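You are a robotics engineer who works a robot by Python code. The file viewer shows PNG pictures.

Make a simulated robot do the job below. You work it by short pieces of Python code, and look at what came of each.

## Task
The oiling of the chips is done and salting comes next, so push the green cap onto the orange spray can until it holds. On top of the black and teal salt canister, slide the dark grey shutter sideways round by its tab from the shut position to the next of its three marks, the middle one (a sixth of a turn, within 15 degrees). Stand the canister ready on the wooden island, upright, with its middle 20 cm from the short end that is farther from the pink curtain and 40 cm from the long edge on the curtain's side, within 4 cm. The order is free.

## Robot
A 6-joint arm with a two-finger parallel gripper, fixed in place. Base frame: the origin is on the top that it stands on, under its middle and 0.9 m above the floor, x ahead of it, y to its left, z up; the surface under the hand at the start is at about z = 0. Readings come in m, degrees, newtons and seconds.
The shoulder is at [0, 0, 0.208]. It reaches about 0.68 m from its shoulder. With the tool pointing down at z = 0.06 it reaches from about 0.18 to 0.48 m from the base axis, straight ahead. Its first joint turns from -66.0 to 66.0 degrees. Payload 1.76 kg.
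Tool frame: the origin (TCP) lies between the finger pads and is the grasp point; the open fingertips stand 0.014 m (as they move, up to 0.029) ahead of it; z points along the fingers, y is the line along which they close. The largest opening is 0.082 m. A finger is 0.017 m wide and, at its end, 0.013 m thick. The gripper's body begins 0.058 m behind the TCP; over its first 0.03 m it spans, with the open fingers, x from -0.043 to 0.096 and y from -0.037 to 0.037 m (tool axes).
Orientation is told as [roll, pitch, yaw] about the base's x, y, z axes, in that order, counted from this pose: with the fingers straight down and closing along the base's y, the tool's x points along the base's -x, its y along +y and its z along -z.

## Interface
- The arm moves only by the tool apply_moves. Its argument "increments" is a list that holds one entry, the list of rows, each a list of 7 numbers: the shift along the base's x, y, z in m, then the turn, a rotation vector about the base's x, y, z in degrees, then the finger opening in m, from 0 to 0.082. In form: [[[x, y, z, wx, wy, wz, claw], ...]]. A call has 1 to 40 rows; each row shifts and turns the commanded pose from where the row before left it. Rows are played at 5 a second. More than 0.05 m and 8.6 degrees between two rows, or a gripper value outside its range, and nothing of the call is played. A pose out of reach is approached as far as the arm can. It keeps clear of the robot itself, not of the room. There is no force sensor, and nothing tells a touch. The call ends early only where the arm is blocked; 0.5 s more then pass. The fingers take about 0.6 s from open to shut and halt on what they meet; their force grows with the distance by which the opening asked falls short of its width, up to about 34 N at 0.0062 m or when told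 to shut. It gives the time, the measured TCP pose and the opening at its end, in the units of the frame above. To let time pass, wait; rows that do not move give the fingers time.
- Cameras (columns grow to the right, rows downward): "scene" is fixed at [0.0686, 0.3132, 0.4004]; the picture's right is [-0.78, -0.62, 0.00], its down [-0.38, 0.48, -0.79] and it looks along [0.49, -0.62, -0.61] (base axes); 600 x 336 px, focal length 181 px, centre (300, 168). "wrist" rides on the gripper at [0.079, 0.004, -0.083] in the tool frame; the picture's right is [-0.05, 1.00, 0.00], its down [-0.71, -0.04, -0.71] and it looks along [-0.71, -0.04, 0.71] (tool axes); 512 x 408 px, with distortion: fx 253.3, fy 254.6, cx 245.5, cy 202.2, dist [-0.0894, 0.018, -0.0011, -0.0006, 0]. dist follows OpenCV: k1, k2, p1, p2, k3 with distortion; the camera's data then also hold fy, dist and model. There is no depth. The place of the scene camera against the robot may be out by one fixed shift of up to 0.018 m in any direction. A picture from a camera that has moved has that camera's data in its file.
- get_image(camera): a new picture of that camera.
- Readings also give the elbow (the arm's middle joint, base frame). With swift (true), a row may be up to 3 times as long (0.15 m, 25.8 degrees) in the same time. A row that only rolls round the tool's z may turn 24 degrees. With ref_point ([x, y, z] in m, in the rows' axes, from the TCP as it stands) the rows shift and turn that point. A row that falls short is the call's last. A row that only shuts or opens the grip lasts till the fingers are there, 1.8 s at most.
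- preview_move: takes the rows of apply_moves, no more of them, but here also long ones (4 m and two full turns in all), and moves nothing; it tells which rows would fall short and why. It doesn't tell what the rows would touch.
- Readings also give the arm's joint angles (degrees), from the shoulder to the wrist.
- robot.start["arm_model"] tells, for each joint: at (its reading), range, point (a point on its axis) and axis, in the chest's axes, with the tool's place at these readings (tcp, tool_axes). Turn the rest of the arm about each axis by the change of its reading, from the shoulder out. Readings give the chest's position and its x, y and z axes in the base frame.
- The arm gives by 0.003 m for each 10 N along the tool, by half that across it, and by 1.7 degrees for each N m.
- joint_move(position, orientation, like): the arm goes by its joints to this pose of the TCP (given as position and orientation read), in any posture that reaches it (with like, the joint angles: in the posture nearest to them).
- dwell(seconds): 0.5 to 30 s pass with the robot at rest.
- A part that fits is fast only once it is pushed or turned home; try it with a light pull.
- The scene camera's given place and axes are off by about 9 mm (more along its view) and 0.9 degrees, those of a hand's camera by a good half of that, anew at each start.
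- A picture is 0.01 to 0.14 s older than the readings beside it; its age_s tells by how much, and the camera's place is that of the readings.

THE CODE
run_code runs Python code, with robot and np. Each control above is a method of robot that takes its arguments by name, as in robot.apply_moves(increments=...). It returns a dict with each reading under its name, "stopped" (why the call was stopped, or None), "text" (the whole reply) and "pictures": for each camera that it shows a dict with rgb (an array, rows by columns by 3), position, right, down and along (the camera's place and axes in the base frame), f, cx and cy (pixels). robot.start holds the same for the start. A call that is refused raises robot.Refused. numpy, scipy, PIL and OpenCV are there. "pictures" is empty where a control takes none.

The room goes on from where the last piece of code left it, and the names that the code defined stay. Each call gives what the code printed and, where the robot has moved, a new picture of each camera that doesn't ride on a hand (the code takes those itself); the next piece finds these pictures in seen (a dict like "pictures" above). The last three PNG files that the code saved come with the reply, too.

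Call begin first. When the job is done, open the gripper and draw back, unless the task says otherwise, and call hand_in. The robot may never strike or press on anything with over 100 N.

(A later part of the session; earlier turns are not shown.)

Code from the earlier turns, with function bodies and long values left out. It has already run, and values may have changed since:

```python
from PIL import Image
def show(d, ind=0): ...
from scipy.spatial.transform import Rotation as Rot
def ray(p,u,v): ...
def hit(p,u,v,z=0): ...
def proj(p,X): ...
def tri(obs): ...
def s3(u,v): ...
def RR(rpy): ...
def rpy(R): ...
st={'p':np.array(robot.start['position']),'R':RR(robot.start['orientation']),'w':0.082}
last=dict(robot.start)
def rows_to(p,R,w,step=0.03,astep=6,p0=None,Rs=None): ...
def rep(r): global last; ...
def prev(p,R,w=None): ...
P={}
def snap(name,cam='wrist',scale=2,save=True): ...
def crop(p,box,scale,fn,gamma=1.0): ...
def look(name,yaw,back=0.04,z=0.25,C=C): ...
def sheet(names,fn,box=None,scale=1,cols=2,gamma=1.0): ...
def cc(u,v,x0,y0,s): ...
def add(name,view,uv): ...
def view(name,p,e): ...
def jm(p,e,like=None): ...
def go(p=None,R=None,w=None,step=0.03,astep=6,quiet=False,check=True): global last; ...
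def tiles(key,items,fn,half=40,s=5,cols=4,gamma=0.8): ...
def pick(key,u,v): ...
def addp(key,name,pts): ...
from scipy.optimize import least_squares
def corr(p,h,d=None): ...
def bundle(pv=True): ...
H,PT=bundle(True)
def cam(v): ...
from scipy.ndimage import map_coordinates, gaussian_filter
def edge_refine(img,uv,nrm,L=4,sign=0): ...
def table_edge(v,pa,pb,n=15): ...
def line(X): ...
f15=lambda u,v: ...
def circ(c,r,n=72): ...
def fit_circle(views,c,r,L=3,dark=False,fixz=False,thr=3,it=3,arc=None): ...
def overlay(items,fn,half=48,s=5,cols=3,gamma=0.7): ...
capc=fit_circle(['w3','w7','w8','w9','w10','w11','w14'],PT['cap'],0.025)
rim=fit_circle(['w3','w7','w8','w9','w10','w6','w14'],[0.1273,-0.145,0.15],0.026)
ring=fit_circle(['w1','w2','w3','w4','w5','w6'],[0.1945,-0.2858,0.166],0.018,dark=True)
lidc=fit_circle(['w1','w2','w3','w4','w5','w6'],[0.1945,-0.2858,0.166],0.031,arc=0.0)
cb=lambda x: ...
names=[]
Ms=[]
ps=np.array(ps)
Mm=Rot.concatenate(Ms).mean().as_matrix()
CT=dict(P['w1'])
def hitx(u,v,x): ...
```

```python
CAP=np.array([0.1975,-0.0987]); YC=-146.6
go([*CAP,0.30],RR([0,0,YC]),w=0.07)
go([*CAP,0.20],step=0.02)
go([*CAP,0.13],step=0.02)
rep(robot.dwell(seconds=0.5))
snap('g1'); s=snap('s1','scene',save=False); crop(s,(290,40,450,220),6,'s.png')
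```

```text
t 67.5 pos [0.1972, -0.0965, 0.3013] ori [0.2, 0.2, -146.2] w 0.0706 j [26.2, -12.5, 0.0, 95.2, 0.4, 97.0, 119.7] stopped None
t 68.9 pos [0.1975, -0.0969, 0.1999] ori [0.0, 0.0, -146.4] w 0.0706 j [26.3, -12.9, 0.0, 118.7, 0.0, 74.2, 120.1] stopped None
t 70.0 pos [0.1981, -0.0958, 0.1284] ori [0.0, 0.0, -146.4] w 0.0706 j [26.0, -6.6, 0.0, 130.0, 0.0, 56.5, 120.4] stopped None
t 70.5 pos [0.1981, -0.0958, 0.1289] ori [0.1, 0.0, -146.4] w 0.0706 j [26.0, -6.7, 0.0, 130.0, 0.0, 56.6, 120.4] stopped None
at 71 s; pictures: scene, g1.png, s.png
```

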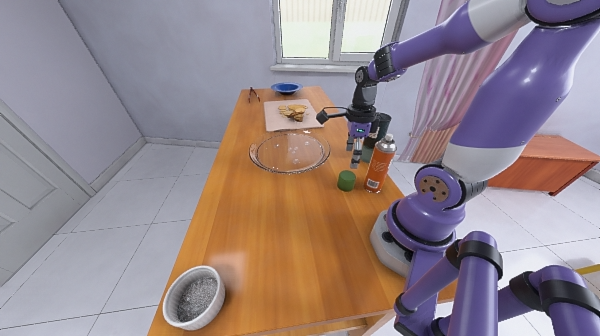

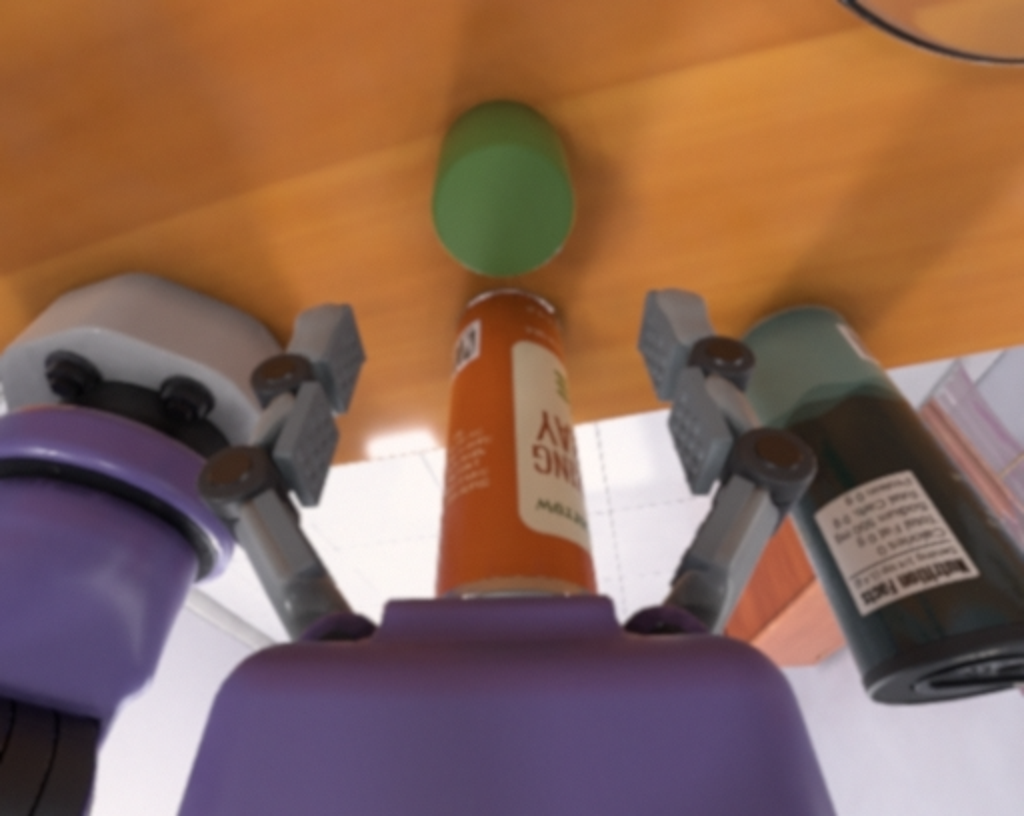

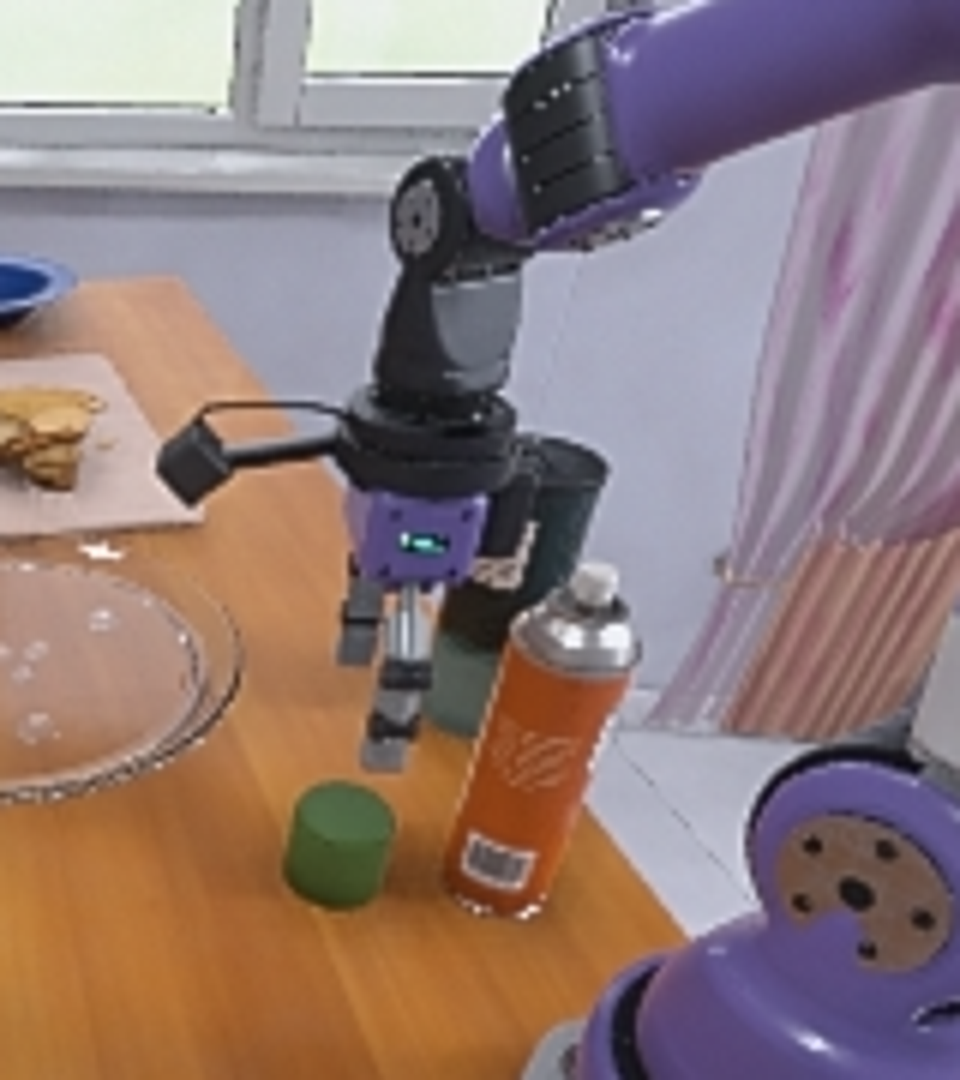

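```python
def tcp_from_cam(v):
    c=cam(v); M=np.stack([c['right'],c['down'],c['along']],1); R=Rot.from_matrix(M@Mm.T); return c['position']-R.apply(CT['position']),R
def meas(n='tmp'):
    snap(n,save=False); p1,R1=tcp_from_cam(n); p2=np.array(last['position']); R2=RR(last['orientation'])
    return (p1+p2)/2, Rot.concatenate([R1,R2]).mean(), p1, p2
def fine(p,R,n=3,tol=0.0005,atol=0.3):
    p=np.array(p,float)
    for i in range(n):
        global last
        last=robot.dwell(seconds=0.5)
        pm,Rm,p1,p2=meas(); e=p-pm; ea=(R*Rm.inv()).as_rotvec(degrees=True)
        print('err mm',(e*1000).round(1),'deg',ea.round(2),'cam-tcp',((p1-p2)*1000).round(1))
        st.update(p=pm,R=Rm)
        if np.abs(e).max()<tol and np.abs(ea).max()<atol: break
        if i<n-1: go(p,R,quiet=True)
    st.update(p=pm,R=Rm)
print(tcp_from_cam('g1')[0],rpy(tcp_from_cam('g1')[1]))
c1=fit_circle(['g1'],capc[:3],capc[3],fixz=True,L=4)
overlay([('g1',[cb(c1),circ([*c1[:2],0],c1[3]),circ([*rim[:2],0],rim[3])])],'a.png',half=80,s=5,cols=1)
fine([*CAP,0.13],RR([0,0,YC]))
```

```text
[ 0.1983 -0.0959  0.1285] [   0.1026    0.0127 -146.4289]
circle [ 0.1989 -0.0972  0.0444  0.0237] mad mm 0.32 72
err mm [-0.7 -2.9  1.2] deg [ 0.08  0.06 -0.19] cam-tcp [ 0.2 -0.1 -0.3]
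err mm [-0.3  0.2 -0.2] deg [ 0.09  0.08 -0.16] cam-tcp [ 0.4 -0.3 -1.3]
at 72 s; pictures: scene, a.png
```

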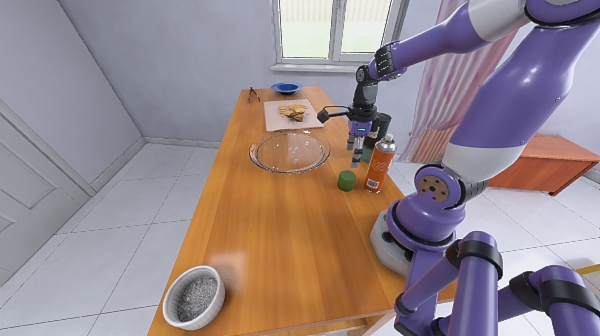

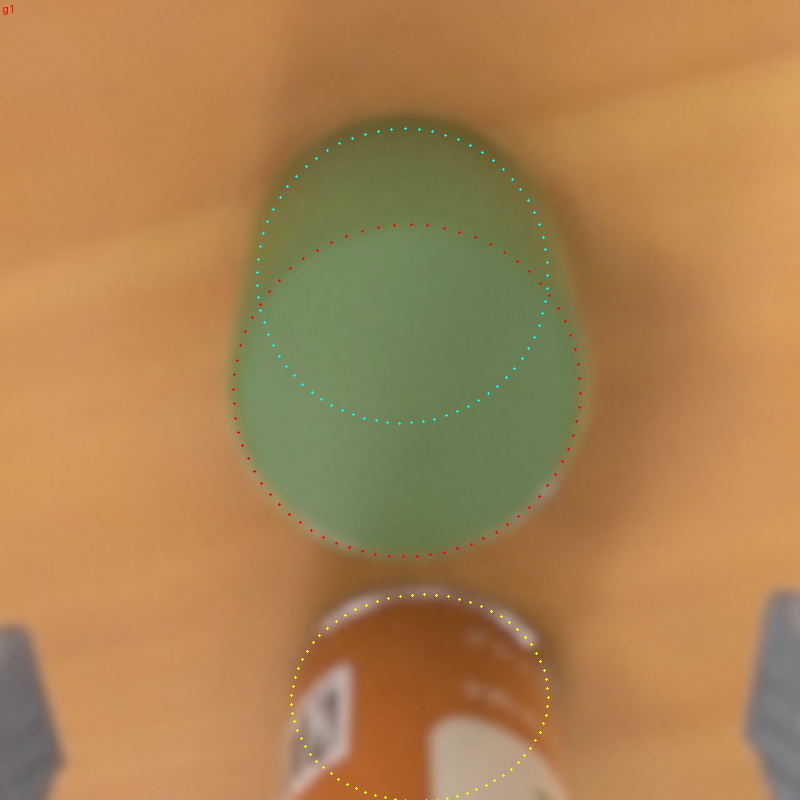

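```python
go([*CAP,0.085],RR([0,0,YC]),step=0.012)
rep(robot.dwell(seconds=0.5)); snap('g2',save=False); s=snap('s1','scene',save=False); a=crop(s,(310,70,420,210),6,'s.png')
c2=fit_circle(['g2'],[*CAP,0.0428],capc[3],fixz=True,L=5)
c3=fit_circle(['g1','g2','w8','w7','w3'],[*CAP,0.0428],capc[3],L=4)
overlay([('g2',[cb(c2),circ([*c2[:2],-0.0015],c2[3])])],'a.png',half=100,s=4,cols=1)
```

```text
t 73.4 pos [0.1959, -0.1004, 0.0841] ori [0.0, 0.0, -146.9] w 0.0706 j [27.1, 0.4, 0.0, 134.8, 0.0, 44.9, 119.8] stopped None
t 73.9 pos [0.1959, -0.1003, 0.0843] ori [0.0, 0.0, -146.8] w 0.0706 j [27.1, 0.3, 0.0, 134.8, 0.0, 44.9, 119.8] stopped None
circle [ 0.1973 -0.0984  0.0428  0.0244] mad mm 0.33 71
circle [ 0.1982 -0.0982  0.0433  0.0239] mad mm 0.61 359
at 74 s; pictures: scene, s.png, a.png
```

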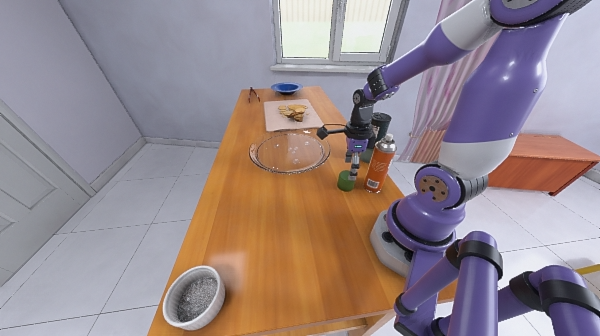

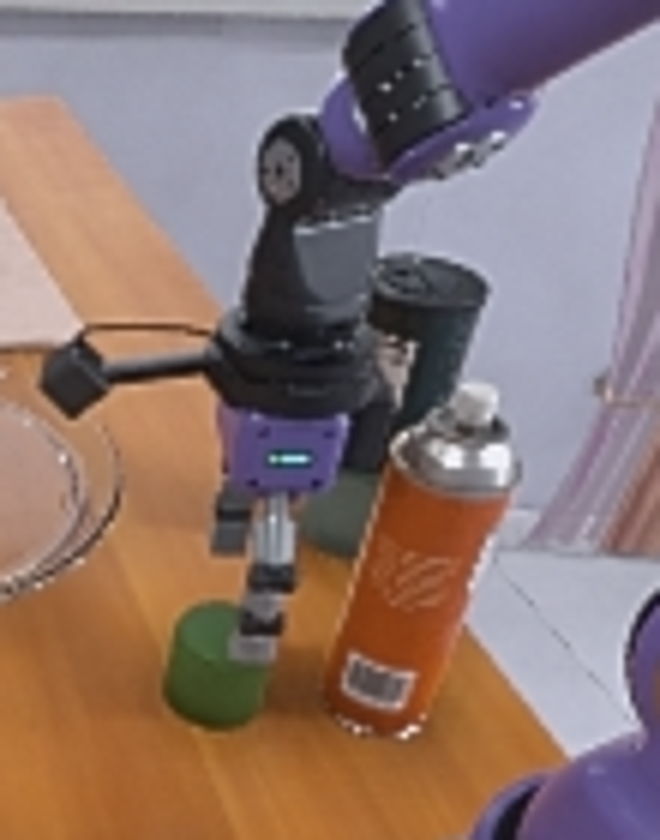

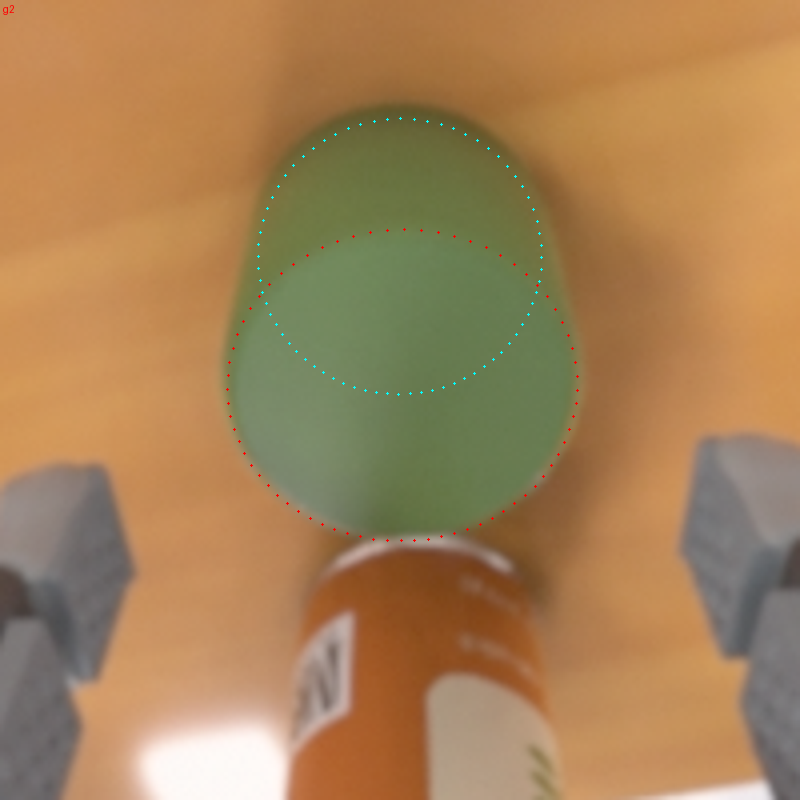

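```python
CAP=np.array([0.1977,-0.0985])
fine([*CAP,0.085],RR([0,0,YC]),n=2)
go([*CAP,0.06],RR([0,0,YC]),step=0.008)
fine([*CAP,0.06],RR([0,0,YC]),n=1)
go([*CAP,0.045],RR([0,0,YC]),step=0.008)
fine([*CAP,0.045],RR([0,0,YC]),n=3)
snap('g3'); s=snap('s1','scene',save=False); a=crop(s,(310,70,420,210),6,'s.png')
```

```text
err mm [ 1.9  1.5 -0.1] deg [0.01 0.04 0.29] cam-tcp [-0.1  0.7  1.6]
err mm [-0.1 -0.3  0.7] deg [-0.18 -0.21  0.01] cam-tcp [ 0.3  0.8 -0.9]
t 76.6 pos [0.1984, -0.0981, 0.0613] ori [-0.1, -0.1, -146.6] w 0.0706 j [26.3, 5.3, 0.0, 136.1, 0.2, 38.7, 120.2] stopped None
err mm [-0.4  0.2 -1.3] deg [ 0.17 -0.03 -0.04] cam-tcp [-0.8 -1.  -0.8]
t 78.0 pos [0.1982, -0.0989, 0.045] ori [0.0, -0.1, -146.6] w 0.0706 j [26.3, 8.9, 0.0, 136.8, 0.1, 34.3, 120.2] stopped None
err mm [-0.4 -0.3 -0.5] deg [ 0.08 -0.07 -0.01] cam-tcp [0.1 1.2 0.6]
err mm [-0.3  0.2  0.8] deg [-0.29  0.06 -0.05] cam-tcp [-0.3  0.4 -0.5]
err mm [-0.5  0.1 -0.9] deg [-0.31  0.04  0.02] cam-tcp [0.  0.7 0.8]
at 81 s; pictures: scene, g3.png, s.png
```

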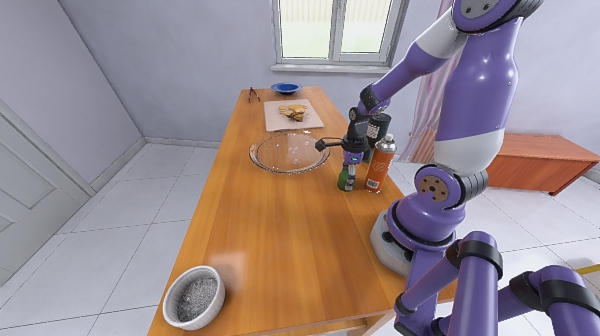

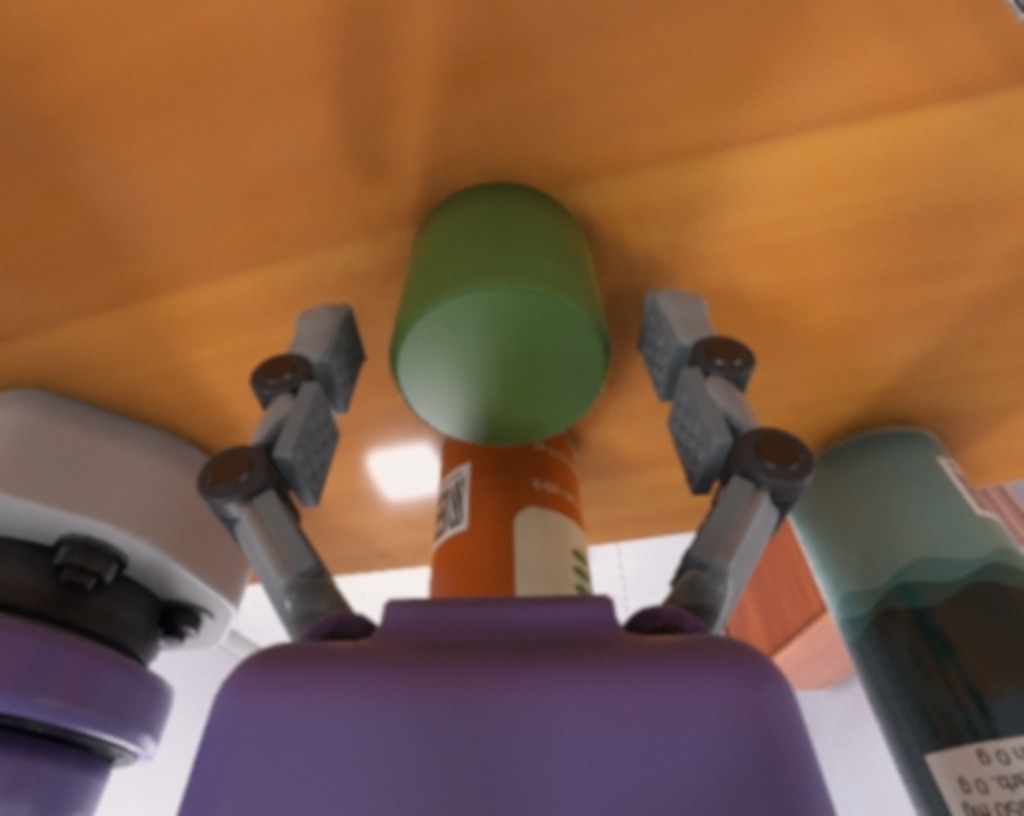

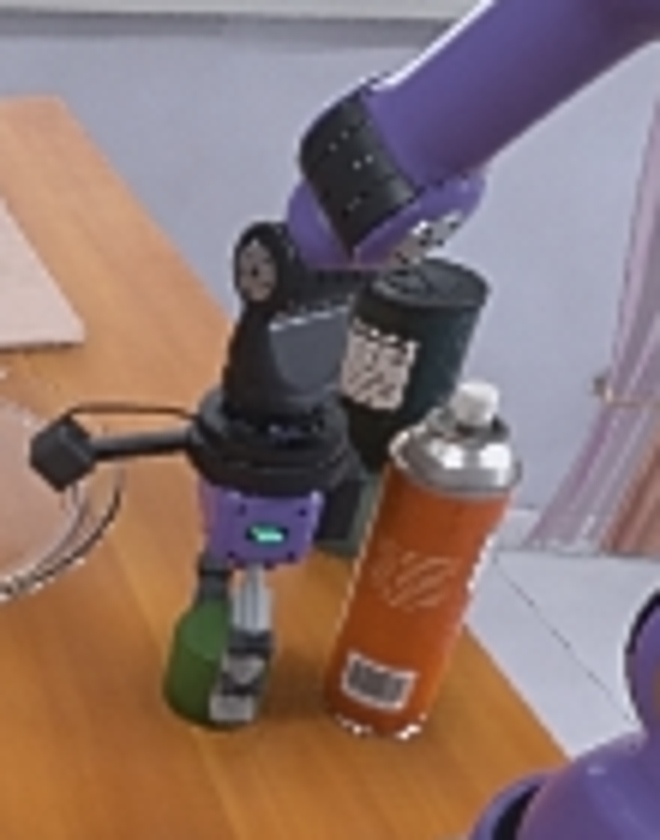

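```python
go(w=0.058,quiet=True); robot.dwell(seconds=0.5)
go(w=0.052,quiet=True); rep(robot.dwell(seconds=0.5))
go(w=0.040,quiet=True); rep(robot.dwell(seconds=0.8))
print(meas('g4')); snap('g4')
def toolcam(v):
    q=dict(CT); q['rgb']=P[v]['rgb']; return q
ca=fit_circle(['g4'],[*CAP,0.0428],0.0235,fixz=True,L=4)
cbm=fit_circle(['g4'],[*CAP,-0.0015],0.0262,fixz=True,L=3,it=1)
overlay([('g4',[cb(ca),circ([*ca[:2],-0.0015],0.0262)])],'a.png',half=100,s=5,cols=1)
```

```text
t 83.1 pos [0.1981, -0.0988, 0.0455] ori [0.2, 0.3, -146.6] w 0.0525 j [26.6, 8.6, 0.0, 137.1, -0.1, 34.0, 120.1] stopped None
t 84.7 pos [0.1978, -0.1, 0.0447] ori [0.1, 0.3, -146.6] w 0.0514 j [26.6, 8.6, 0.0, 137.0, -0.2, 34.0, 120.1] stopped None
(array([ 0.1986, -0.0998,  0.0453]), Rotation.from_matrix(array([[ 0.8345,  0.551 ,  0.0066],
                            [ 0.551 , -0.8345,  0.0003],
                            [ 0.0056,  0.0034, -1.    ]])), array([ 0.1993, -0.0995,  0.046 ]), array([ 0.1978, -0.1   ,  0.0447]))
circle [ 0.1983 -0.1     0.0428  0.0234] mad mm 0.19 72
circle [ 0.1991 -0.0991 -0.0015  0.0261] mad mm 0.08 38
at 85 s; pictures: scene, g4.png, a.png
```

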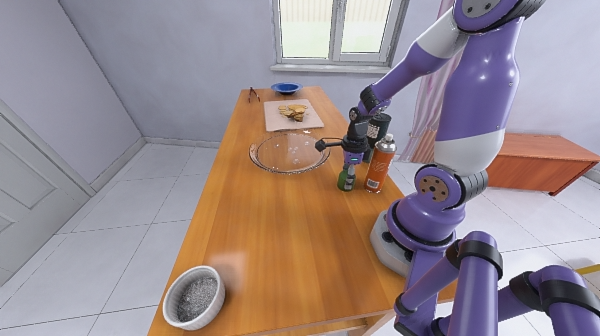

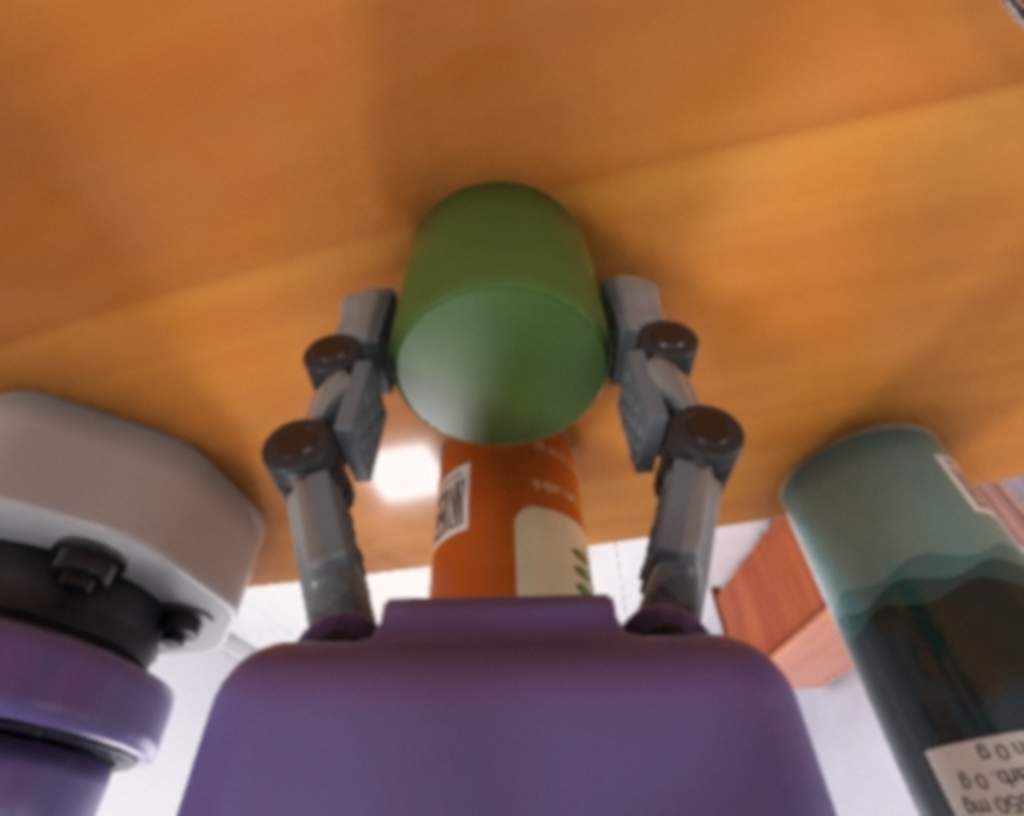

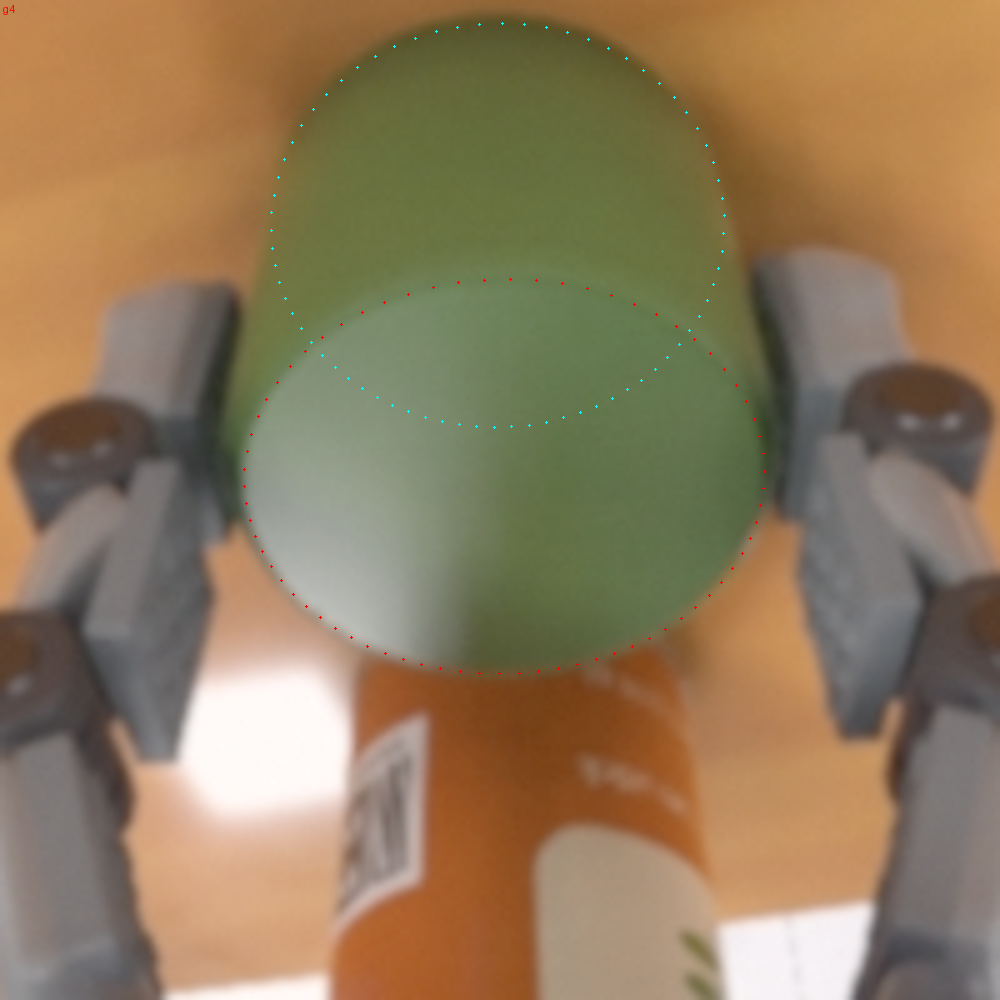

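```python
pm,Rm,_,_=meas(); st.update(p=pm,R=Rm)
go([*CAP,0.10],RR([0,0,YC]),step=0.012)
go([*CAP,0.243],step=0.02)
fine([*CAP,0.243],RR([0,0,YC]),n=1)
CAN=np.array([0.1276,-0.1447])
snap('g5',save=False)
go([*CAN,0.243],RR([0,0,YC]),step=0.012)
fine([*CAN,0.243],RR([0,0,YC]),n=2); rep(last)
snap('g6'); s=snap('s1','scene',save=False); a=crop(s,(340,50,450,200),6,'s.png')
```

```text
t 86.2 pos [0.1974, -0.0966, 0.0995] ori [-0.1, -0.2, -146.5] w 0.0514 j [26.0, -2.4, 0.0, 133.3, 0.2, 49.4, 120.4] stopped None
t 88.1 pos [0.1957, -0.0979, 0.2418] ori [0.0, -0.2, -146.5] w 0.0514 j [26.2, -13.8, 0.0, 109.7, 1.1, 84.4, 119.3] stopped None
err mm [ 1.6 -1.1  1.8] deg [ 0.01 -0.31 -0.08] cam-tcp [-0.9  0.2  0.7]
t 90.3 pos [0.1276, -0.1446, 0.246] ori [-0.1, -0.2, -146.4] w 0.0514 j [47.9, -20.4, 0.0, 114.4, 2.1, 86.2, 96.5] stopped None
err mm [-0.2 -0.4 -2.3] deg [-0.01 -0.24 -0.  ] cam-tcp [-0.6  0.  -1.1]
err mm [ 0.2  0.1 -1.1] deg [ 0.08  0.43 -0.06] cam-tcp [0.8 0.4 0.4]
t 91.7 pos [0.127, -0.145, 0.2439] ori [0.3, 0.3, -146.6] w 0.0514 j [49.6, -20.6, 0.0, 115.1, -3.1, 85.2, 100.0] stopped None
at 92 s; pictures: scene, g6.png, s.png
```

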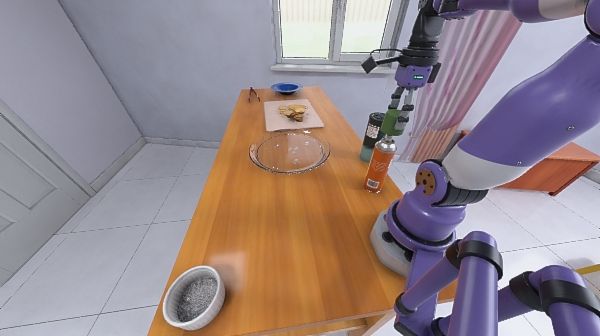

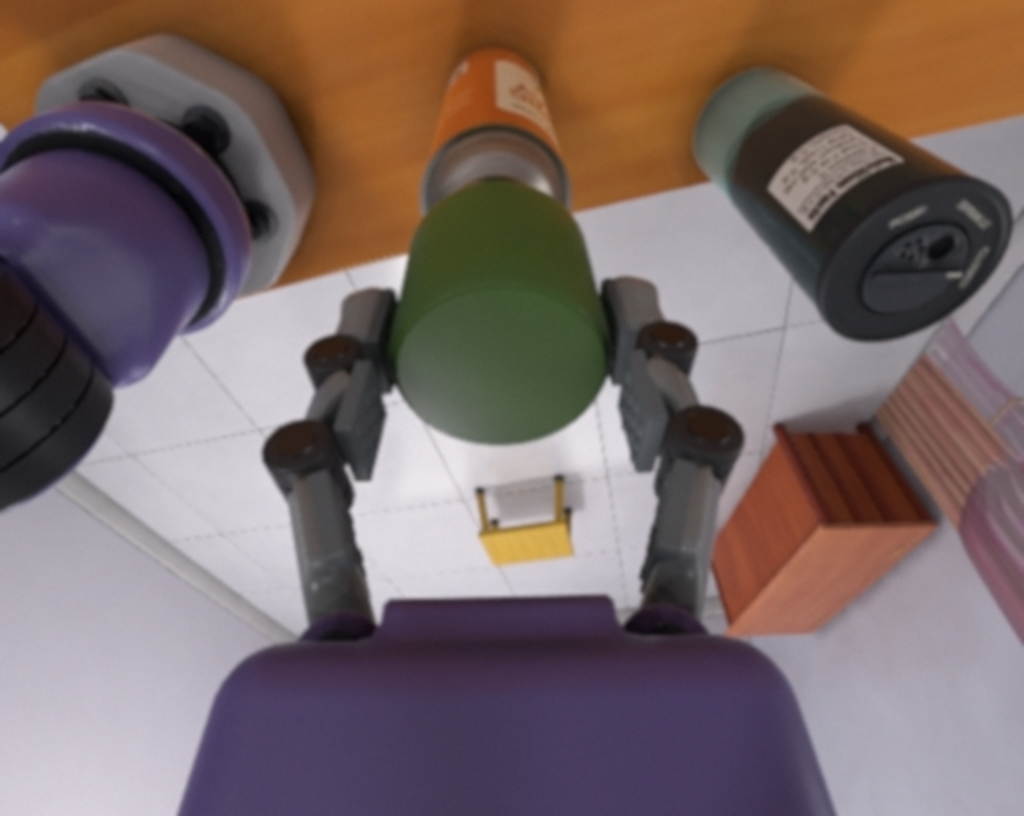

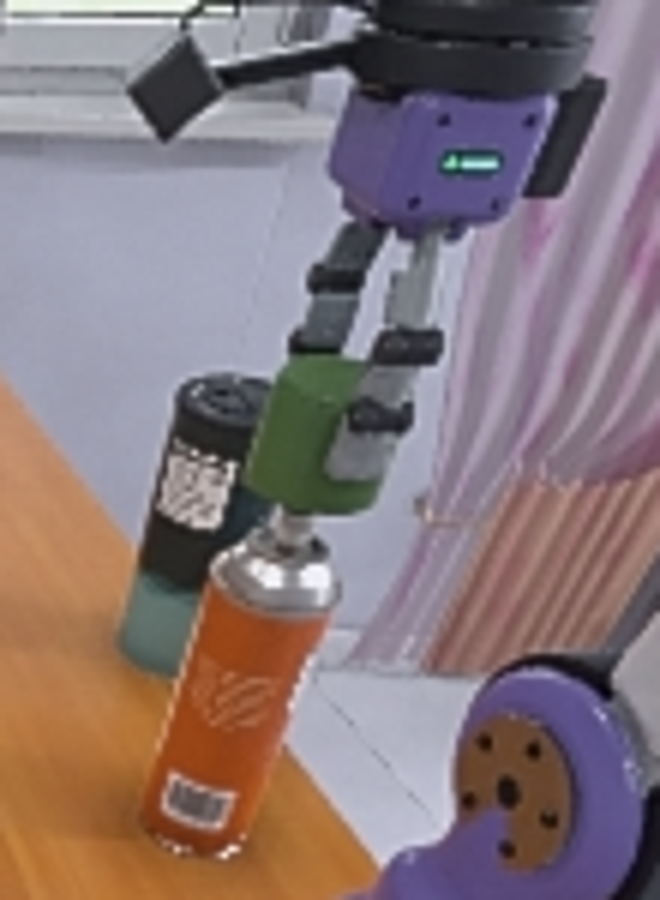

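```python
go([*CAN,0.213],RR([0,0,YC]),step=0.006)
fine([*CAN,0.213],RR([0,0,YC]),n=2); rep(last)
snap('g7',save=False); s=snap('s1','scene',save=False); a=crop(s,(360,90,420,170),12,'s.png')
def near_arc_fit(v,c,r,z,L=3,amax=80,fixr=False):
    cm=cam(v); img=gaussian_filter(P[v]['rgb'].astype(float),(0.6,0.6,0)); x=np.array([c[0],c[1],r])
    d=cm['position'][:2]-x[:2]; a0=np.arctan2(d[1],d[0])
    for k in range(2):
        a=a0+np.radians(np.linspace(-amax,amax,50)); X=np.stack([x[0]+x[2]*np.cos(a),x[1]+x[2]*np.sin(a),np.full(50,z)],1)
        uv=proj(cm,X); t=np.gradient(uv,axis=0); nr=np.stack([-t[:,1],t[:,0]],1); nr/=np.linalg.norm(nr,axis=1)[:,None]
        Q=np.array([hit(cm,*edge_refine(img,u,n_,L)[0],z=z) for u,n_ in zip(uv,nr)])
        s=least_squares(lambda y:(np.linalg.norm(Q[:,:2]-y[:2],axis=1)-(r if fixr else y[2]))*1000,x,loss='cauchy',f_scale=0.3,x_scale=0.001); x=s.x
    return x,np.median(np.abs(s.fun))
tp,tR=tcp_from_cam('g7'); zb=tp[2]-0.0472
print(tp,rpy(tR))
cb_,m=near_arc_fit('g7',tp,0.0262,zb,amax=65); print('cap bottom',cb_,m)
rb_,m=near_arc_fit('g7',CAN,0.0266,0.149,amax=70); print('rim',rb_,m)
overlay([('g7',[circ([*cb_[:2],zb],cb_[2]),circ([*rb_[:2],0.149],rb_[2])])],'a.png',half=70,s=7,cols=1)
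```

```text
t 93.4 pos [0.1261, -0.1448, 0.2112] ori [-0.3, -0.2, -146.6] w 0.0514 j [48.4, -19.9, 0.0, 121.8, 0.9, 78.4, 97.3] stopped None
err mm [0.3 0.3 1.8] deg [-0.05 -0.28 -0.02] cam-tcp [ 2.2 -0.1 -0.3]
err mm [ 0.2 -0.5 -0.8] deg [-0.03 -0.31  0.03] cam-tcp [-0.8 -0.6 -0.5]
t 94.8 pos [0.1278, -0.1439, 0.2141] ori [-0.2, -0.2, -146.6] w 0.0514 j [48.1, -19.9, 0.0, 121.4, 0.9, 78.8, 97.6] stopped None
[ 0.127  -0.1445  0.2136] [  -0.1982   -0.2804 -146.6523]
cap bottom [ 0.1256 -0.1451  0.0269] 0.14321952715400446
rim [ 0.1265 -0.1441  0.0271] 0.036569590308420385
at 95 s; pictures: scene, s.png, a.png
```

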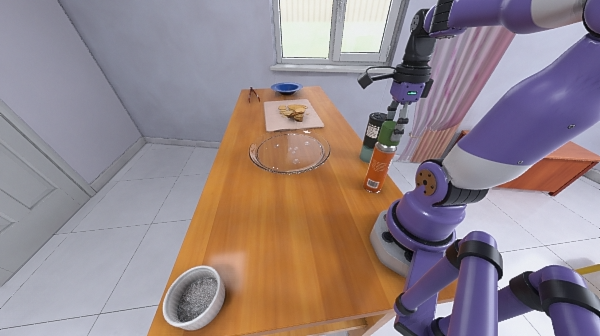

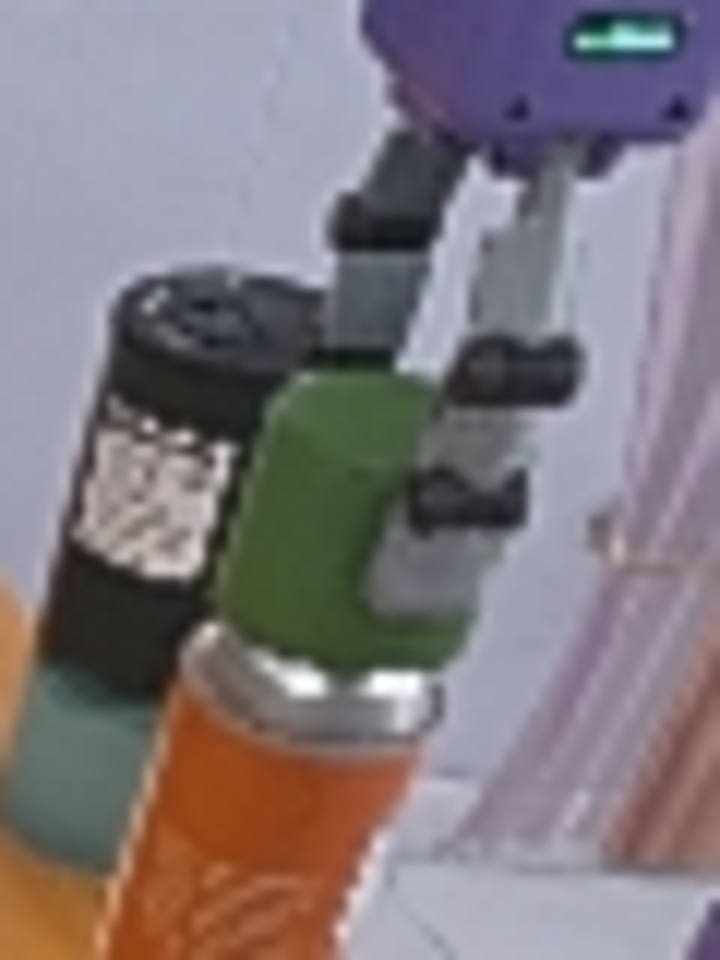

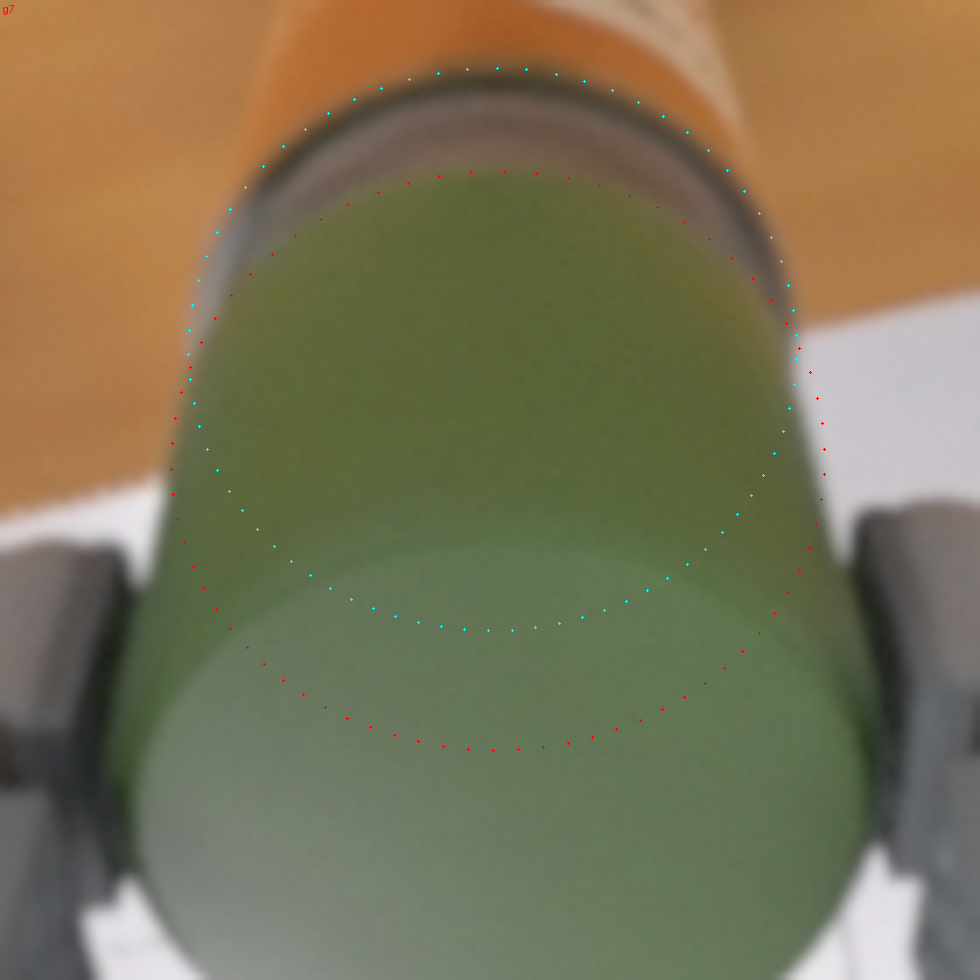

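```python
def inc(d,rv=(0,0,0),n=1,w=None,wait=0.5):
    global last
    w=st['w'] if w is None else w; st['w']=w
    r=robot.apply_moves(increments=[[list(map(float,[*(np.array(d)/n),*(np.array(rv)/n),w]))]*n])
    if r['stopped']: print('STOPPED',r['stopped'])
    last=robot.dwell(seconds=wait) if wait else r
    st['p']=st['p']+np.array(d); st['R']=Rot.from_rotvec(rv,degrees=True)*st['R']
    return r
inc([0.0004,0.0004,-0.006],n=2)
names=[]
for i in range(5):
    n='h%d'%i; pm,Rm,p1,p2=meas(n); names.append(n)
    print(i,'cmd',st['p'].round(4),'meas',pm.round(4),rpy(Rm).round(1),last['width'],last['joint angles'])
    if i<4: inc([0,0,-0.003])
sheet(names,'a.png',box=(185,60,315,230),scale=4,cols=3,gamma=0.7)
s=snap('s1','scene',save=False); a=crop(s,(360,90,420,170),12,'s.png')
```

```text
0 cmd [ 0.1278 -0.1438  0.2078] meas [ 0.129  -0.1441  0.2068] [  -0.2   -0.2 -146.6] 0.0514 [47.8, -19.8, 0.0, 122.7, 0.8, 77.3, 98.0]
1 cmd [ 0.1278 -0.1438  0.2048] meas [ 0.1284 -0.1434  0.2029] [  -0.3   -0.2 -146.5] 0.0514 [47.8, -19.7, 0.0, 123.3, 0.8, 76.6, 98.0]
2 cmd [ 0.1278 -0.1438  0.2018] meas [ 0.1279 -0.1433  0.201 ] [  -0.2   -0.2 -146.6] 0.0514 [47.8, -19.6, 0.0, 123.8, 0.7, 76.0, 98.0]
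3 cmd [ 0.1278 -0.1438  0.1988] meas [ 0.1291 -0.1438  0.1979] [  -0.2   -0.2 -146.5] 0.0514 [47.8, -19.4, 0.0, 124.4, 0.7, 75.3, 98.0]
4 cmd [ 0.1278 -0.1438  0.1958] meas [ 0.1284 -0.1445  0.1978] [  -0.     0.1 -146.9] 0.0514 [48.7, -19.6, 0.0, 124.8, -0.5, 74.9, 98.7]
at 100 s; pictures: scene, a.png, s.png
```

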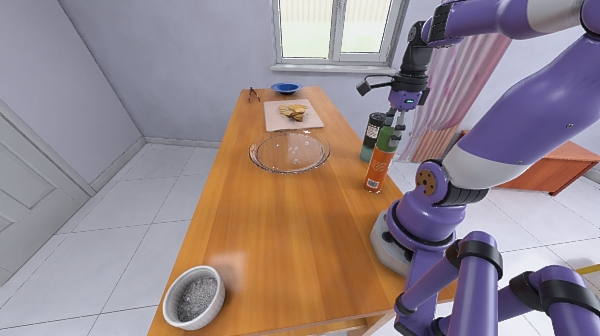

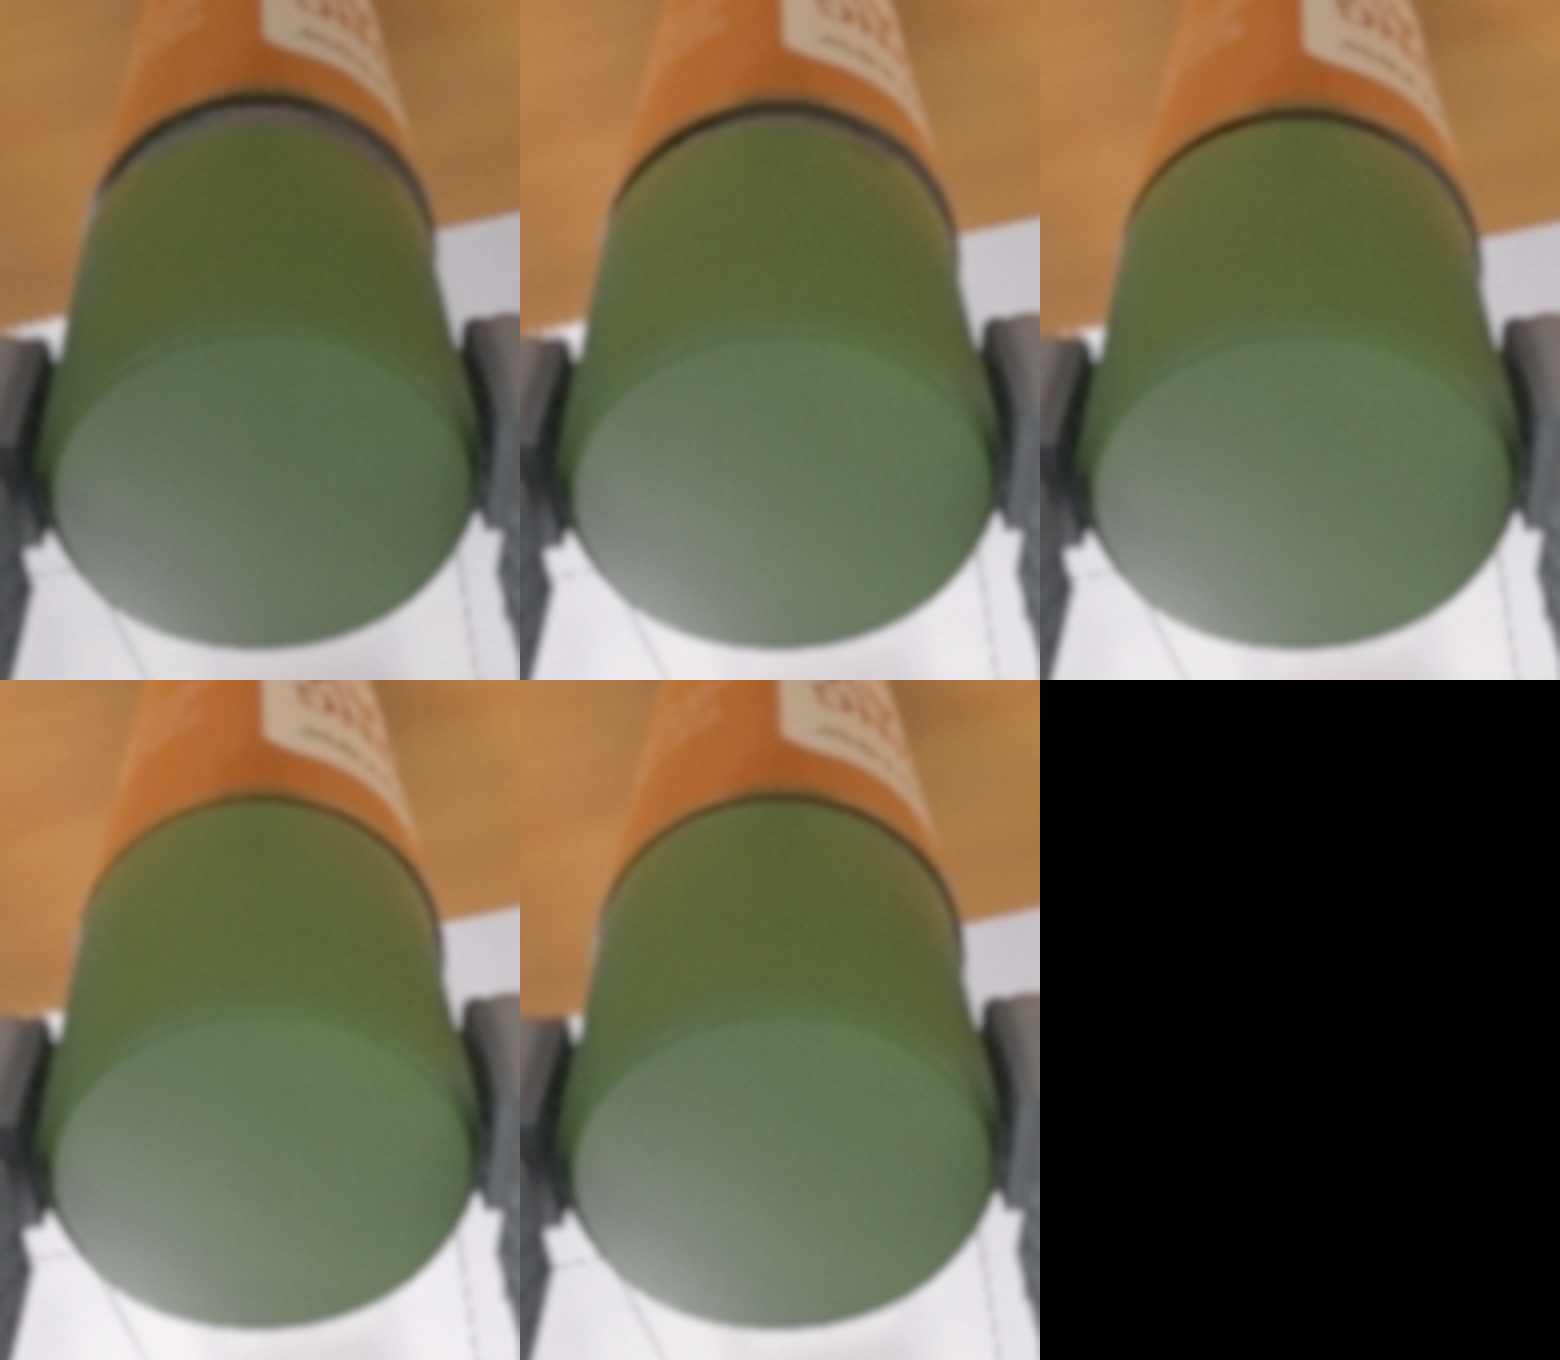

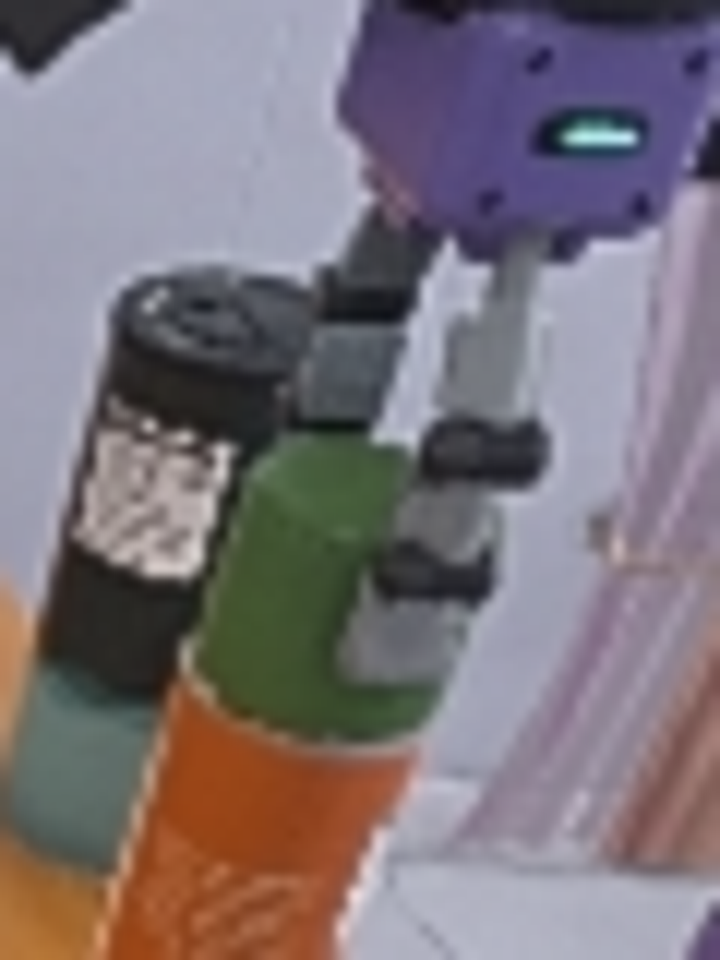

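```python
AM=robot.start['arm_model']
def fk(j):
    p=np.array(AM['tcp']); R=Rot.from_matrix(np.array(AM['tool_axes']).T)
    for i in reversed(range(7)):
        ax=np.array(AM['axis'][i]); 
        if not ax.any(): continue
        Q=Rot.from_rotvec(ax/np.linalg.norm(ax)*(j[i]-AM['at'][i]),degrees=True); o=np.array(AM['point'][i]); p=o+Q.apply(p-o); R=Q*R
    return p+np.array([0,-0.0012,0.2084]),R
print('now fk',fk(last['joint angles'])[0])
names=[]
for i in range(5,10):
    inc([0,0,-0.002])
    n='h%d'%i; pm,Rm,p1,p2=meas(n); names.append(n)
    print(i,'cmd',st['p'].round(4),'meas',pm.round(4),'fk',fk(last['joint angles'])[0],rpy(Rm).round(1),last['width'],last['joint angles'])
sheet(['h4']+names,'a.png',box=(185,60,315,230),scale=4,cols=3,gamma=0.7)
s=snap('s1','scene',save=False); a=crop(s,(360,90,420,170),12,'s.png')
```

```text
now fk [ 0.1281 -0.1456  0.1978]
5 cmd [ 0.1278 -0.1438  0.1938] meas [ 0.1286 -0.1442  0.1978] fk [ 0.1282 -0.1454  0.198 ] [   0.2    0.1 -147. ] 0.0514 [48.6, -19.9, 0.0, 125.0, -0.4, 74.7, 98.7]
6 cmd [ 0.1278 -0.1438  0.1918] meas [ 0.1286 -0.1448  0.1972] fk [ 0.1283 -0.1454  0.1978] [   0.1    0.  -147. ] 0.0514 [48.4, -19.7, 0.0, 124.9, -0.1, 74.8, 98.6]
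7 cmd [ 0.1278 -0.1438  0.1898] meas [ 0.1281 -0.1438  0.1963] fk [ 0.128  -0.1453  0.1967] [   0.1   -0.  -146.9] 0.0513 [48.3, -19.9, 0.0, 125.3, 0.2, 74.4, 98.5]
8 cmd [ 0.1278 -0.1438  0.1878] meas [ 0.1284 -0.1442  0.1963] fk [ 0.1281 -0.1457  0.1965] [   0.    -0.  -146.8] 0.0513 [48.4, -19.7, 0.0, 125.2, 0.1, 74.4, 98.4]
9 cmd [ 0.1278 -0.1438  0.1858] meas [ 0.1282 -0.1442  0.194 ] fk [ 0.1282 -0.1458  0.1935] [   0.3    0.  -146.9] 0.0513 [48.4, -19.6, 0.0, 125.8, 0.1, 73.6, 98.5]
at 105 s; pictures: scene, a.png, s.png
```

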